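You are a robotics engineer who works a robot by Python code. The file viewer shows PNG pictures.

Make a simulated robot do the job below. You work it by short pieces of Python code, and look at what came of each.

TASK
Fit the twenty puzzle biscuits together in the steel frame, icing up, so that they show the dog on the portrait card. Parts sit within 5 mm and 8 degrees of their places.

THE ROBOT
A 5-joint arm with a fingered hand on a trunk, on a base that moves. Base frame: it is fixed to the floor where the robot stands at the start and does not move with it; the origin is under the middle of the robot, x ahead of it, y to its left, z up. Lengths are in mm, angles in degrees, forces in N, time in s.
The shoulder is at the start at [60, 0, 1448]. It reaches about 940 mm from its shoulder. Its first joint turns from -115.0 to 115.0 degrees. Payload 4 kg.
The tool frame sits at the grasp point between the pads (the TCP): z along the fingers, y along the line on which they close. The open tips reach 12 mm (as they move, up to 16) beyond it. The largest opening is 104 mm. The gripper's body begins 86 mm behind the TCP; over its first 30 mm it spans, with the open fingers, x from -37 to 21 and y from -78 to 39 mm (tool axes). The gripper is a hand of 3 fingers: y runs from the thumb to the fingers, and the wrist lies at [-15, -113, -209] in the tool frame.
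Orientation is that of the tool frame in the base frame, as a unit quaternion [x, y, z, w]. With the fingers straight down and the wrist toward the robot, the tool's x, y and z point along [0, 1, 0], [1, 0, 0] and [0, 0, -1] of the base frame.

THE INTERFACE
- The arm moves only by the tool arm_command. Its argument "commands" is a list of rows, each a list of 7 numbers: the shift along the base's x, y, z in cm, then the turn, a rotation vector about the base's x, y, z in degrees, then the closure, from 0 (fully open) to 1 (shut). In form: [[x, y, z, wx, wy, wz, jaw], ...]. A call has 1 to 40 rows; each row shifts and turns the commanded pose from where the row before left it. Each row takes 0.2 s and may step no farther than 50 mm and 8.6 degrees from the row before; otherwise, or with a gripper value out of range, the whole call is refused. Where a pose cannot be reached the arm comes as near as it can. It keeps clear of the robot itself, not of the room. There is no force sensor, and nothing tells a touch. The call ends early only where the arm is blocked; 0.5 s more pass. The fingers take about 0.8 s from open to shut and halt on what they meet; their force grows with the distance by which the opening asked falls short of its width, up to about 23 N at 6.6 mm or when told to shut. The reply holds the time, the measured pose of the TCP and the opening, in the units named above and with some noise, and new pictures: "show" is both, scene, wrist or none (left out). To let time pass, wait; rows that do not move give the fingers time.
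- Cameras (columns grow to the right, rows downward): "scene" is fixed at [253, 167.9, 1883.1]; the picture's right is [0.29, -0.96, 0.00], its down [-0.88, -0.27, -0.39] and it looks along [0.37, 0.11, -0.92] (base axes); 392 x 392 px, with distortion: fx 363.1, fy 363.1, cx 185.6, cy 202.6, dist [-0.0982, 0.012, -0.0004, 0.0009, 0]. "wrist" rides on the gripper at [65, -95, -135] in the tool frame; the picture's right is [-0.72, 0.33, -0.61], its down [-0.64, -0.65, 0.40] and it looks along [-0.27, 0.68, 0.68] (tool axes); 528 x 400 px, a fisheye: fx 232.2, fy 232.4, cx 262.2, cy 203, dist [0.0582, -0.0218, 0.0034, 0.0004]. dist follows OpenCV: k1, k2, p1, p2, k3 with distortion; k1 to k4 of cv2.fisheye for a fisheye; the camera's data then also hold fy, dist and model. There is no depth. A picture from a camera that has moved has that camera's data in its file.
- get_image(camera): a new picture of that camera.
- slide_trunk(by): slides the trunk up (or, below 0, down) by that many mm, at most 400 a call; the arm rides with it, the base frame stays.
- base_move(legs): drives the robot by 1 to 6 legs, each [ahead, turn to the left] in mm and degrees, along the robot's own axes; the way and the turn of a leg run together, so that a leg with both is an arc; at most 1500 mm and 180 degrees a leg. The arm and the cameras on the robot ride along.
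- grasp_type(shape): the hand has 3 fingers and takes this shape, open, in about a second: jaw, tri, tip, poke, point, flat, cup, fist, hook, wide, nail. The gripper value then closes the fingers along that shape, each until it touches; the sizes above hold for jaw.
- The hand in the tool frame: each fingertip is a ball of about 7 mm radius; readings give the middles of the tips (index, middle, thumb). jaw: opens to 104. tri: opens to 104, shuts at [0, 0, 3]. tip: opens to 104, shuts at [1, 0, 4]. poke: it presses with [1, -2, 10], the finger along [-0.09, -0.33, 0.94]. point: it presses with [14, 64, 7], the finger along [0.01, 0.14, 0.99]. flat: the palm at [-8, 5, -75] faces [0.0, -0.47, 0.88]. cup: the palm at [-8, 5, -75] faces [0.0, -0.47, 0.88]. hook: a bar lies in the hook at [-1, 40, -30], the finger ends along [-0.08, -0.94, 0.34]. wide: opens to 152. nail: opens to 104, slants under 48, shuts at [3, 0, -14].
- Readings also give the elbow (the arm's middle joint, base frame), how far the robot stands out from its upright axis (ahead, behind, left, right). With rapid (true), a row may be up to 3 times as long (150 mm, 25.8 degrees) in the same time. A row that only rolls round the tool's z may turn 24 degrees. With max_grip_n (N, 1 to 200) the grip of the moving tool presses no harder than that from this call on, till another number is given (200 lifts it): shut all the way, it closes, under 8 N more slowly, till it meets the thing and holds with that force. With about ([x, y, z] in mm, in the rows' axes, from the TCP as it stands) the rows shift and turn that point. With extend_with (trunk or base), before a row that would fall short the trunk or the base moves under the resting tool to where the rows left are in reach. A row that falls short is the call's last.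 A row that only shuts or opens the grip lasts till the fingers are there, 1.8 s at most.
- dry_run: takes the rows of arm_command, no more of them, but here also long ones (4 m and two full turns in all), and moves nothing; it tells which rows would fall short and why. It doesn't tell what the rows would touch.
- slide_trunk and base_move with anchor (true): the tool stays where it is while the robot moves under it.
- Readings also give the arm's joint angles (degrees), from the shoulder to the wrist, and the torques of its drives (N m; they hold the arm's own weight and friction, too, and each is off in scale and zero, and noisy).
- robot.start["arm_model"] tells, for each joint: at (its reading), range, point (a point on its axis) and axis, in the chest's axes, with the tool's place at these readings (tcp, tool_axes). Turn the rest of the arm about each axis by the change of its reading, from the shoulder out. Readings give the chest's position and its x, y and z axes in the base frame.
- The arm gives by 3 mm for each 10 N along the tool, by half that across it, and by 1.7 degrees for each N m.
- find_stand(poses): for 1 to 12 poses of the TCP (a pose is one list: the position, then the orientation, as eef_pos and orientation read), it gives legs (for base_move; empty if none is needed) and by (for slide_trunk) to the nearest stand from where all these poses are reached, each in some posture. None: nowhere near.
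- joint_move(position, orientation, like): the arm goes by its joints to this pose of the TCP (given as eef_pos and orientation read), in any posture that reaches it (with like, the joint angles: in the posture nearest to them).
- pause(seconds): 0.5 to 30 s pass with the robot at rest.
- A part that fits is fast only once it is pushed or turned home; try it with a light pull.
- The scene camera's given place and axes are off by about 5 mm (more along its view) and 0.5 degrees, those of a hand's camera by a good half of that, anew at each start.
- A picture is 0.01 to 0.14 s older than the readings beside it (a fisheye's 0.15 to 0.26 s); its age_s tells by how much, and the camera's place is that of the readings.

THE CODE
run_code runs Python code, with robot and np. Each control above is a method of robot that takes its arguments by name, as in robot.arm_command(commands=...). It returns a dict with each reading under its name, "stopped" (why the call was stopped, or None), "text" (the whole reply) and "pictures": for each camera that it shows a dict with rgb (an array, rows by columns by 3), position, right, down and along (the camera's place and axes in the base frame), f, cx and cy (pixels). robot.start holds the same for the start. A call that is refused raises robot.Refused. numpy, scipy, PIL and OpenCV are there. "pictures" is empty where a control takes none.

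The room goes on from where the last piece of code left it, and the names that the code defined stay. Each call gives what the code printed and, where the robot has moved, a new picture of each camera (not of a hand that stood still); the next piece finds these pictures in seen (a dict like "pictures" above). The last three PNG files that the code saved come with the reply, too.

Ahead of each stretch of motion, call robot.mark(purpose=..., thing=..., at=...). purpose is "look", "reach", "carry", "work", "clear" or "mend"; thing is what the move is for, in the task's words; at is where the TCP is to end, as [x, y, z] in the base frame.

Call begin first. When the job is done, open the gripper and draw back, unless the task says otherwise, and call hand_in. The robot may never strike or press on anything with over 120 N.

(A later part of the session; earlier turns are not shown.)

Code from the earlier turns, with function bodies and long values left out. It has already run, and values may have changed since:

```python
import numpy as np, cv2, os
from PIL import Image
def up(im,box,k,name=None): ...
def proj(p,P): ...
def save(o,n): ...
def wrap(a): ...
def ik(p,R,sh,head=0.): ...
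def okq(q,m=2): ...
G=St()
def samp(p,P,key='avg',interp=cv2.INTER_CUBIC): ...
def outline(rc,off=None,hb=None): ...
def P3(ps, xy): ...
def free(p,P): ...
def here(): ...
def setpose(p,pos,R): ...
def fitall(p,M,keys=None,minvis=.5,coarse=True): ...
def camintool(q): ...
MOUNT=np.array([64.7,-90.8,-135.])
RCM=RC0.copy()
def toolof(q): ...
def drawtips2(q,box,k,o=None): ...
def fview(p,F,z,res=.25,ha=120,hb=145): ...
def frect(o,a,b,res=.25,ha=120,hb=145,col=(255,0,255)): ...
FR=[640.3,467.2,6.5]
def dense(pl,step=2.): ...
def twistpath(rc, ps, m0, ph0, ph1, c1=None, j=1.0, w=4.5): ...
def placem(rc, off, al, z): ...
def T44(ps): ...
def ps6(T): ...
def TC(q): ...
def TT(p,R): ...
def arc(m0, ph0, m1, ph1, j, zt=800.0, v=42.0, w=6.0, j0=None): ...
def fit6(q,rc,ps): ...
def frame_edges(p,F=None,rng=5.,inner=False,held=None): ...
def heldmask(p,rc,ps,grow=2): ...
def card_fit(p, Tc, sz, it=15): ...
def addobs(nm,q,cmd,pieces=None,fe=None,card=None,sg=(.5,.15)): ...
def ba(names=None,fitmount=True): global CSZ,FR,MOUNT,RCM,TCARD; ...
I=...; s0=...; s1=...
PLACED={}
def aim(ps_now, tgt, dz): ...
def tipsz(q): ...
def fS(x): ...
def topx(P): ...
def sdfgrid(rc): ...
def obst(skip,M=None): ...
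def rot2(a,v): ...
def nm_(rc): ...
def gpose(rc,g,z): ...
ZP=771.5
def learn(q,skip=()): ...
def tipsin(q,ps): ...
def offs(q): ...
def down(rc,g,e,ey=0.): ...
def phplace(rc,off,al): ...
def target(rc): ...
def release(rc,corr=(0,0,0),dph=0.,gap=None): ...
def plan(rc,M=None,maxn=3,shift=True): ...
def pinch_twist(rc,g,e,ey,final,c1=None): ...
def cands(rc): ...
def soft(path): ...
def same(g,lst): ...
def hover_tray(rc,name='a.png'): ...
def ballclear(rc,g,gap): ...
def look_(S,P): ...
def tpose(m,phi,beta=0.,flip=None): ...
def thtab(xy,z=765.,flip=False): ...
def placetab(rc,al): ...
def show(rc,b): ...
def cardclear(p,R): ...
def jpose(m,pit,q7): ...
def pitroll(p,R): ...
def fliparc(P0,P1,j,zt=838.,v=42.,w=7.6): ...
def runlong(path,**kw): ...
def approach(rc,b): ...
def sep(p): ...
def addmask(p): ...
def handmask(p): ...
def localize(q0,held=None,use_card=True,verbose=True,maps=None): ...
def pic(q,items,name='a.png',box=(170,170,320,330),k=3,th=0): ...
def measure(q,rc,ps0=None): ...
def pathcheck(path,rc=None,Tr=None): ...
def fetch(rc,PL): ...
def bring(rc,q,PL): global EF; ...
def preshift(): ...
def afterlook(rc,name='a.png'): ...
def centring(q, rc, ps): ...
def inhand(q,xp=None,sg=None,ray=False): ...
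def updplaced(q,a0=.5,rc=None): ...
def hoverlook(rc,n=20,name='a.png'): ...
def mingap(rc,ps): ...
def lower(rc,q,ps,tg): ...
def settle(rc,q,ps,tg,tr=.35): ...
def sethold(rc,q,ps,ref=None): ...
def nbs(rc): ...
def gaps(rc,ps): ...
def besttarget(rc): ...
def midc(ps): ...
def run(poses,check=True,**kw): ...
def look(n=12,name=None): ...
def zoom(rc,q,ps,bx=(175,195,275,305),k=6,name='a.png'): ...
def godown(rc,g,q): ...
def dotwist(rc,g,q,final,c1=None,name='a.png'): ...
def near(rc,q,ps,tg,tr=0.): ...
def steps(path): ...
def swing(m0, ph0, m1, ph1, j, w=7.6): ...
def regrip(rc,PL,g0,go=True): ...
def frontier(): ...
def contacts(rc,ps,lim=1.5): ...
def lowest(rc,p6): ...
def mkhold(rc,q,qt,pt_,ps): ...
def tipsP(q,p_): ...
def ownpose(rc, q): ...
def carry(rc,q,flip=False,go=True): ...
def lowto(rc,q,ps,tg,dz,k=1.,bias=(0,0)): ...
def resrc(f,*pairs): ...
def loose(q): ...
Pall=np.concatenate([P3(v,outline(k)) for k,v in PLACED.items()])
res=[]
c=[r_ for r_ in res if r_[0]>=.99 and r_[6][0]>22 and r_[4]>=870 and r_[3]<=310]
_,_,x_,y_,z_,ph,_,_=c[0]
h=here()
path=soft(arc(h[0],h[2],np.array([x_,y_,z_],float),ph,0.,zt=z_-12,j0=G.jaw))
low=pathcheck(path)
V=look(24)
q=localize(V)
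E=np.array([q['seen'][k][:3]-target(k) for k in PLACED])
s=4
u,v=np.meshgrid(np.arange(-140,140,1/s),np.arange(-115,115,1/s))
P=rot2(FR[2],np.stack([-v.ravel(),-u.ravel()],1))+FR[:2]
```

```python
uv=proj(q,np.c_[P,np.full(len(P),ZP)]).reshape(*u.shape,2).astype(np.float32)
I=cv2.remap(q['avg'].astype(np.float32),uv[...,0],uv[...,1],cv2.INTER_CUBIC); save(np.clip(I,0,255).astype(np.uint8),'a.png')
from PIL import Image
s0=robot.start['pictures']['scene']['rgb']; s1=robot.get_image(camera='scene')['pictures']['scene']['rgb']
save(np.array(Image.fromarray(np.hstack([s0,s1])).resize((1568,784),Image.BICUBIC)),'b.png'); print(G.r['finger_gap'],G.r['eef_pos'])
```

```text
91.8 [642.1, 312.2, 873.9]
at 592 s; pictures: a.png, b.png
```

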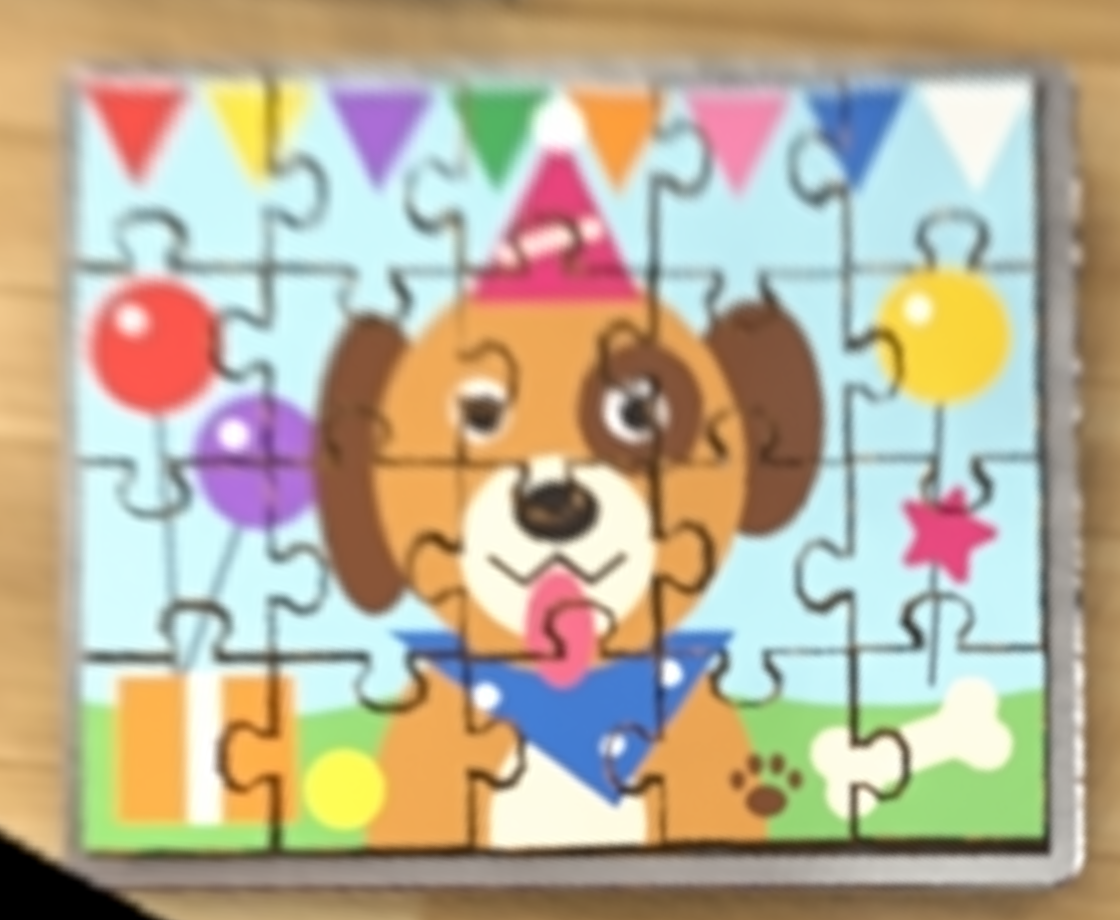

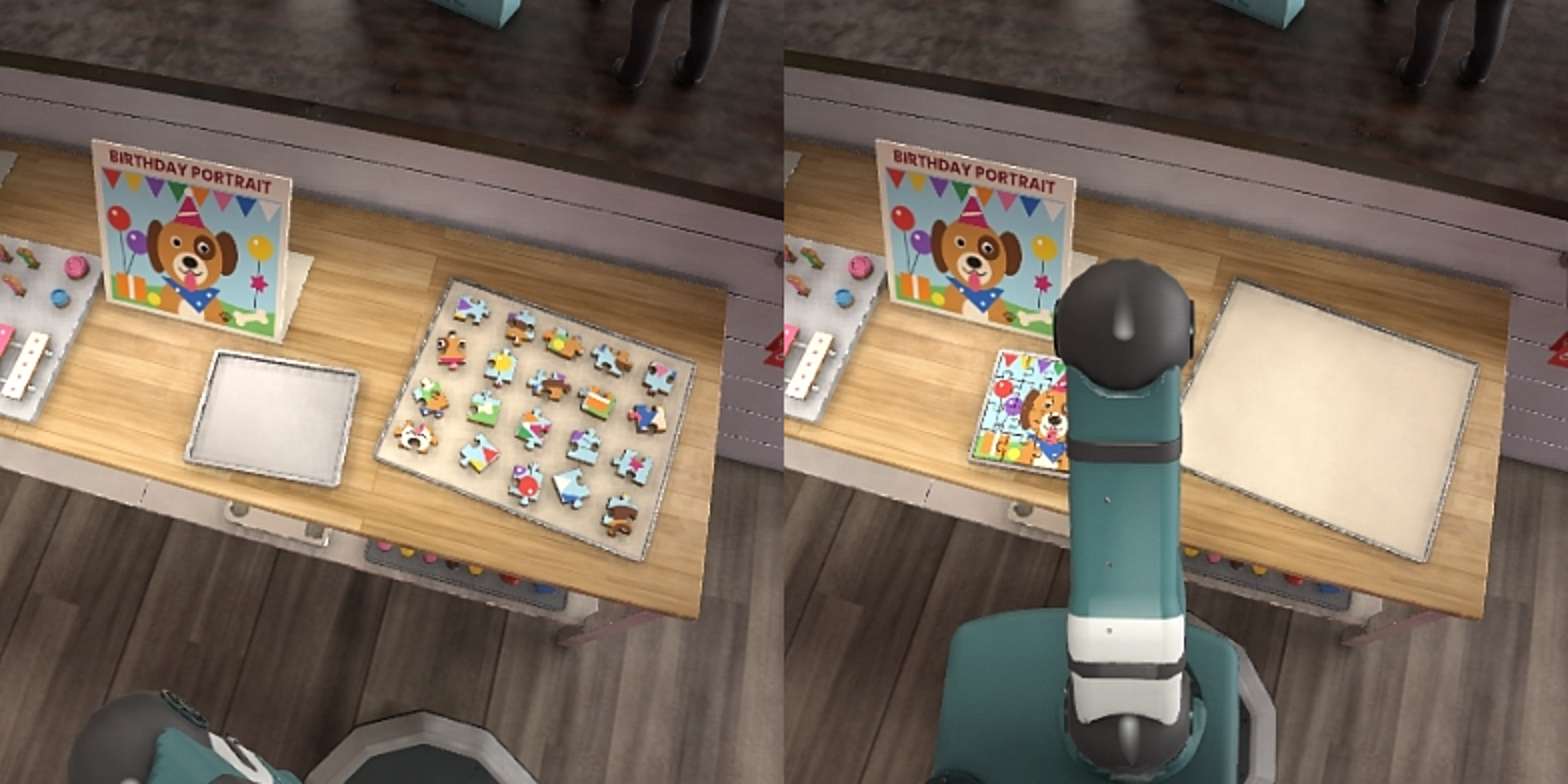

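Request:
hand_in()

```text
Handed in.
```

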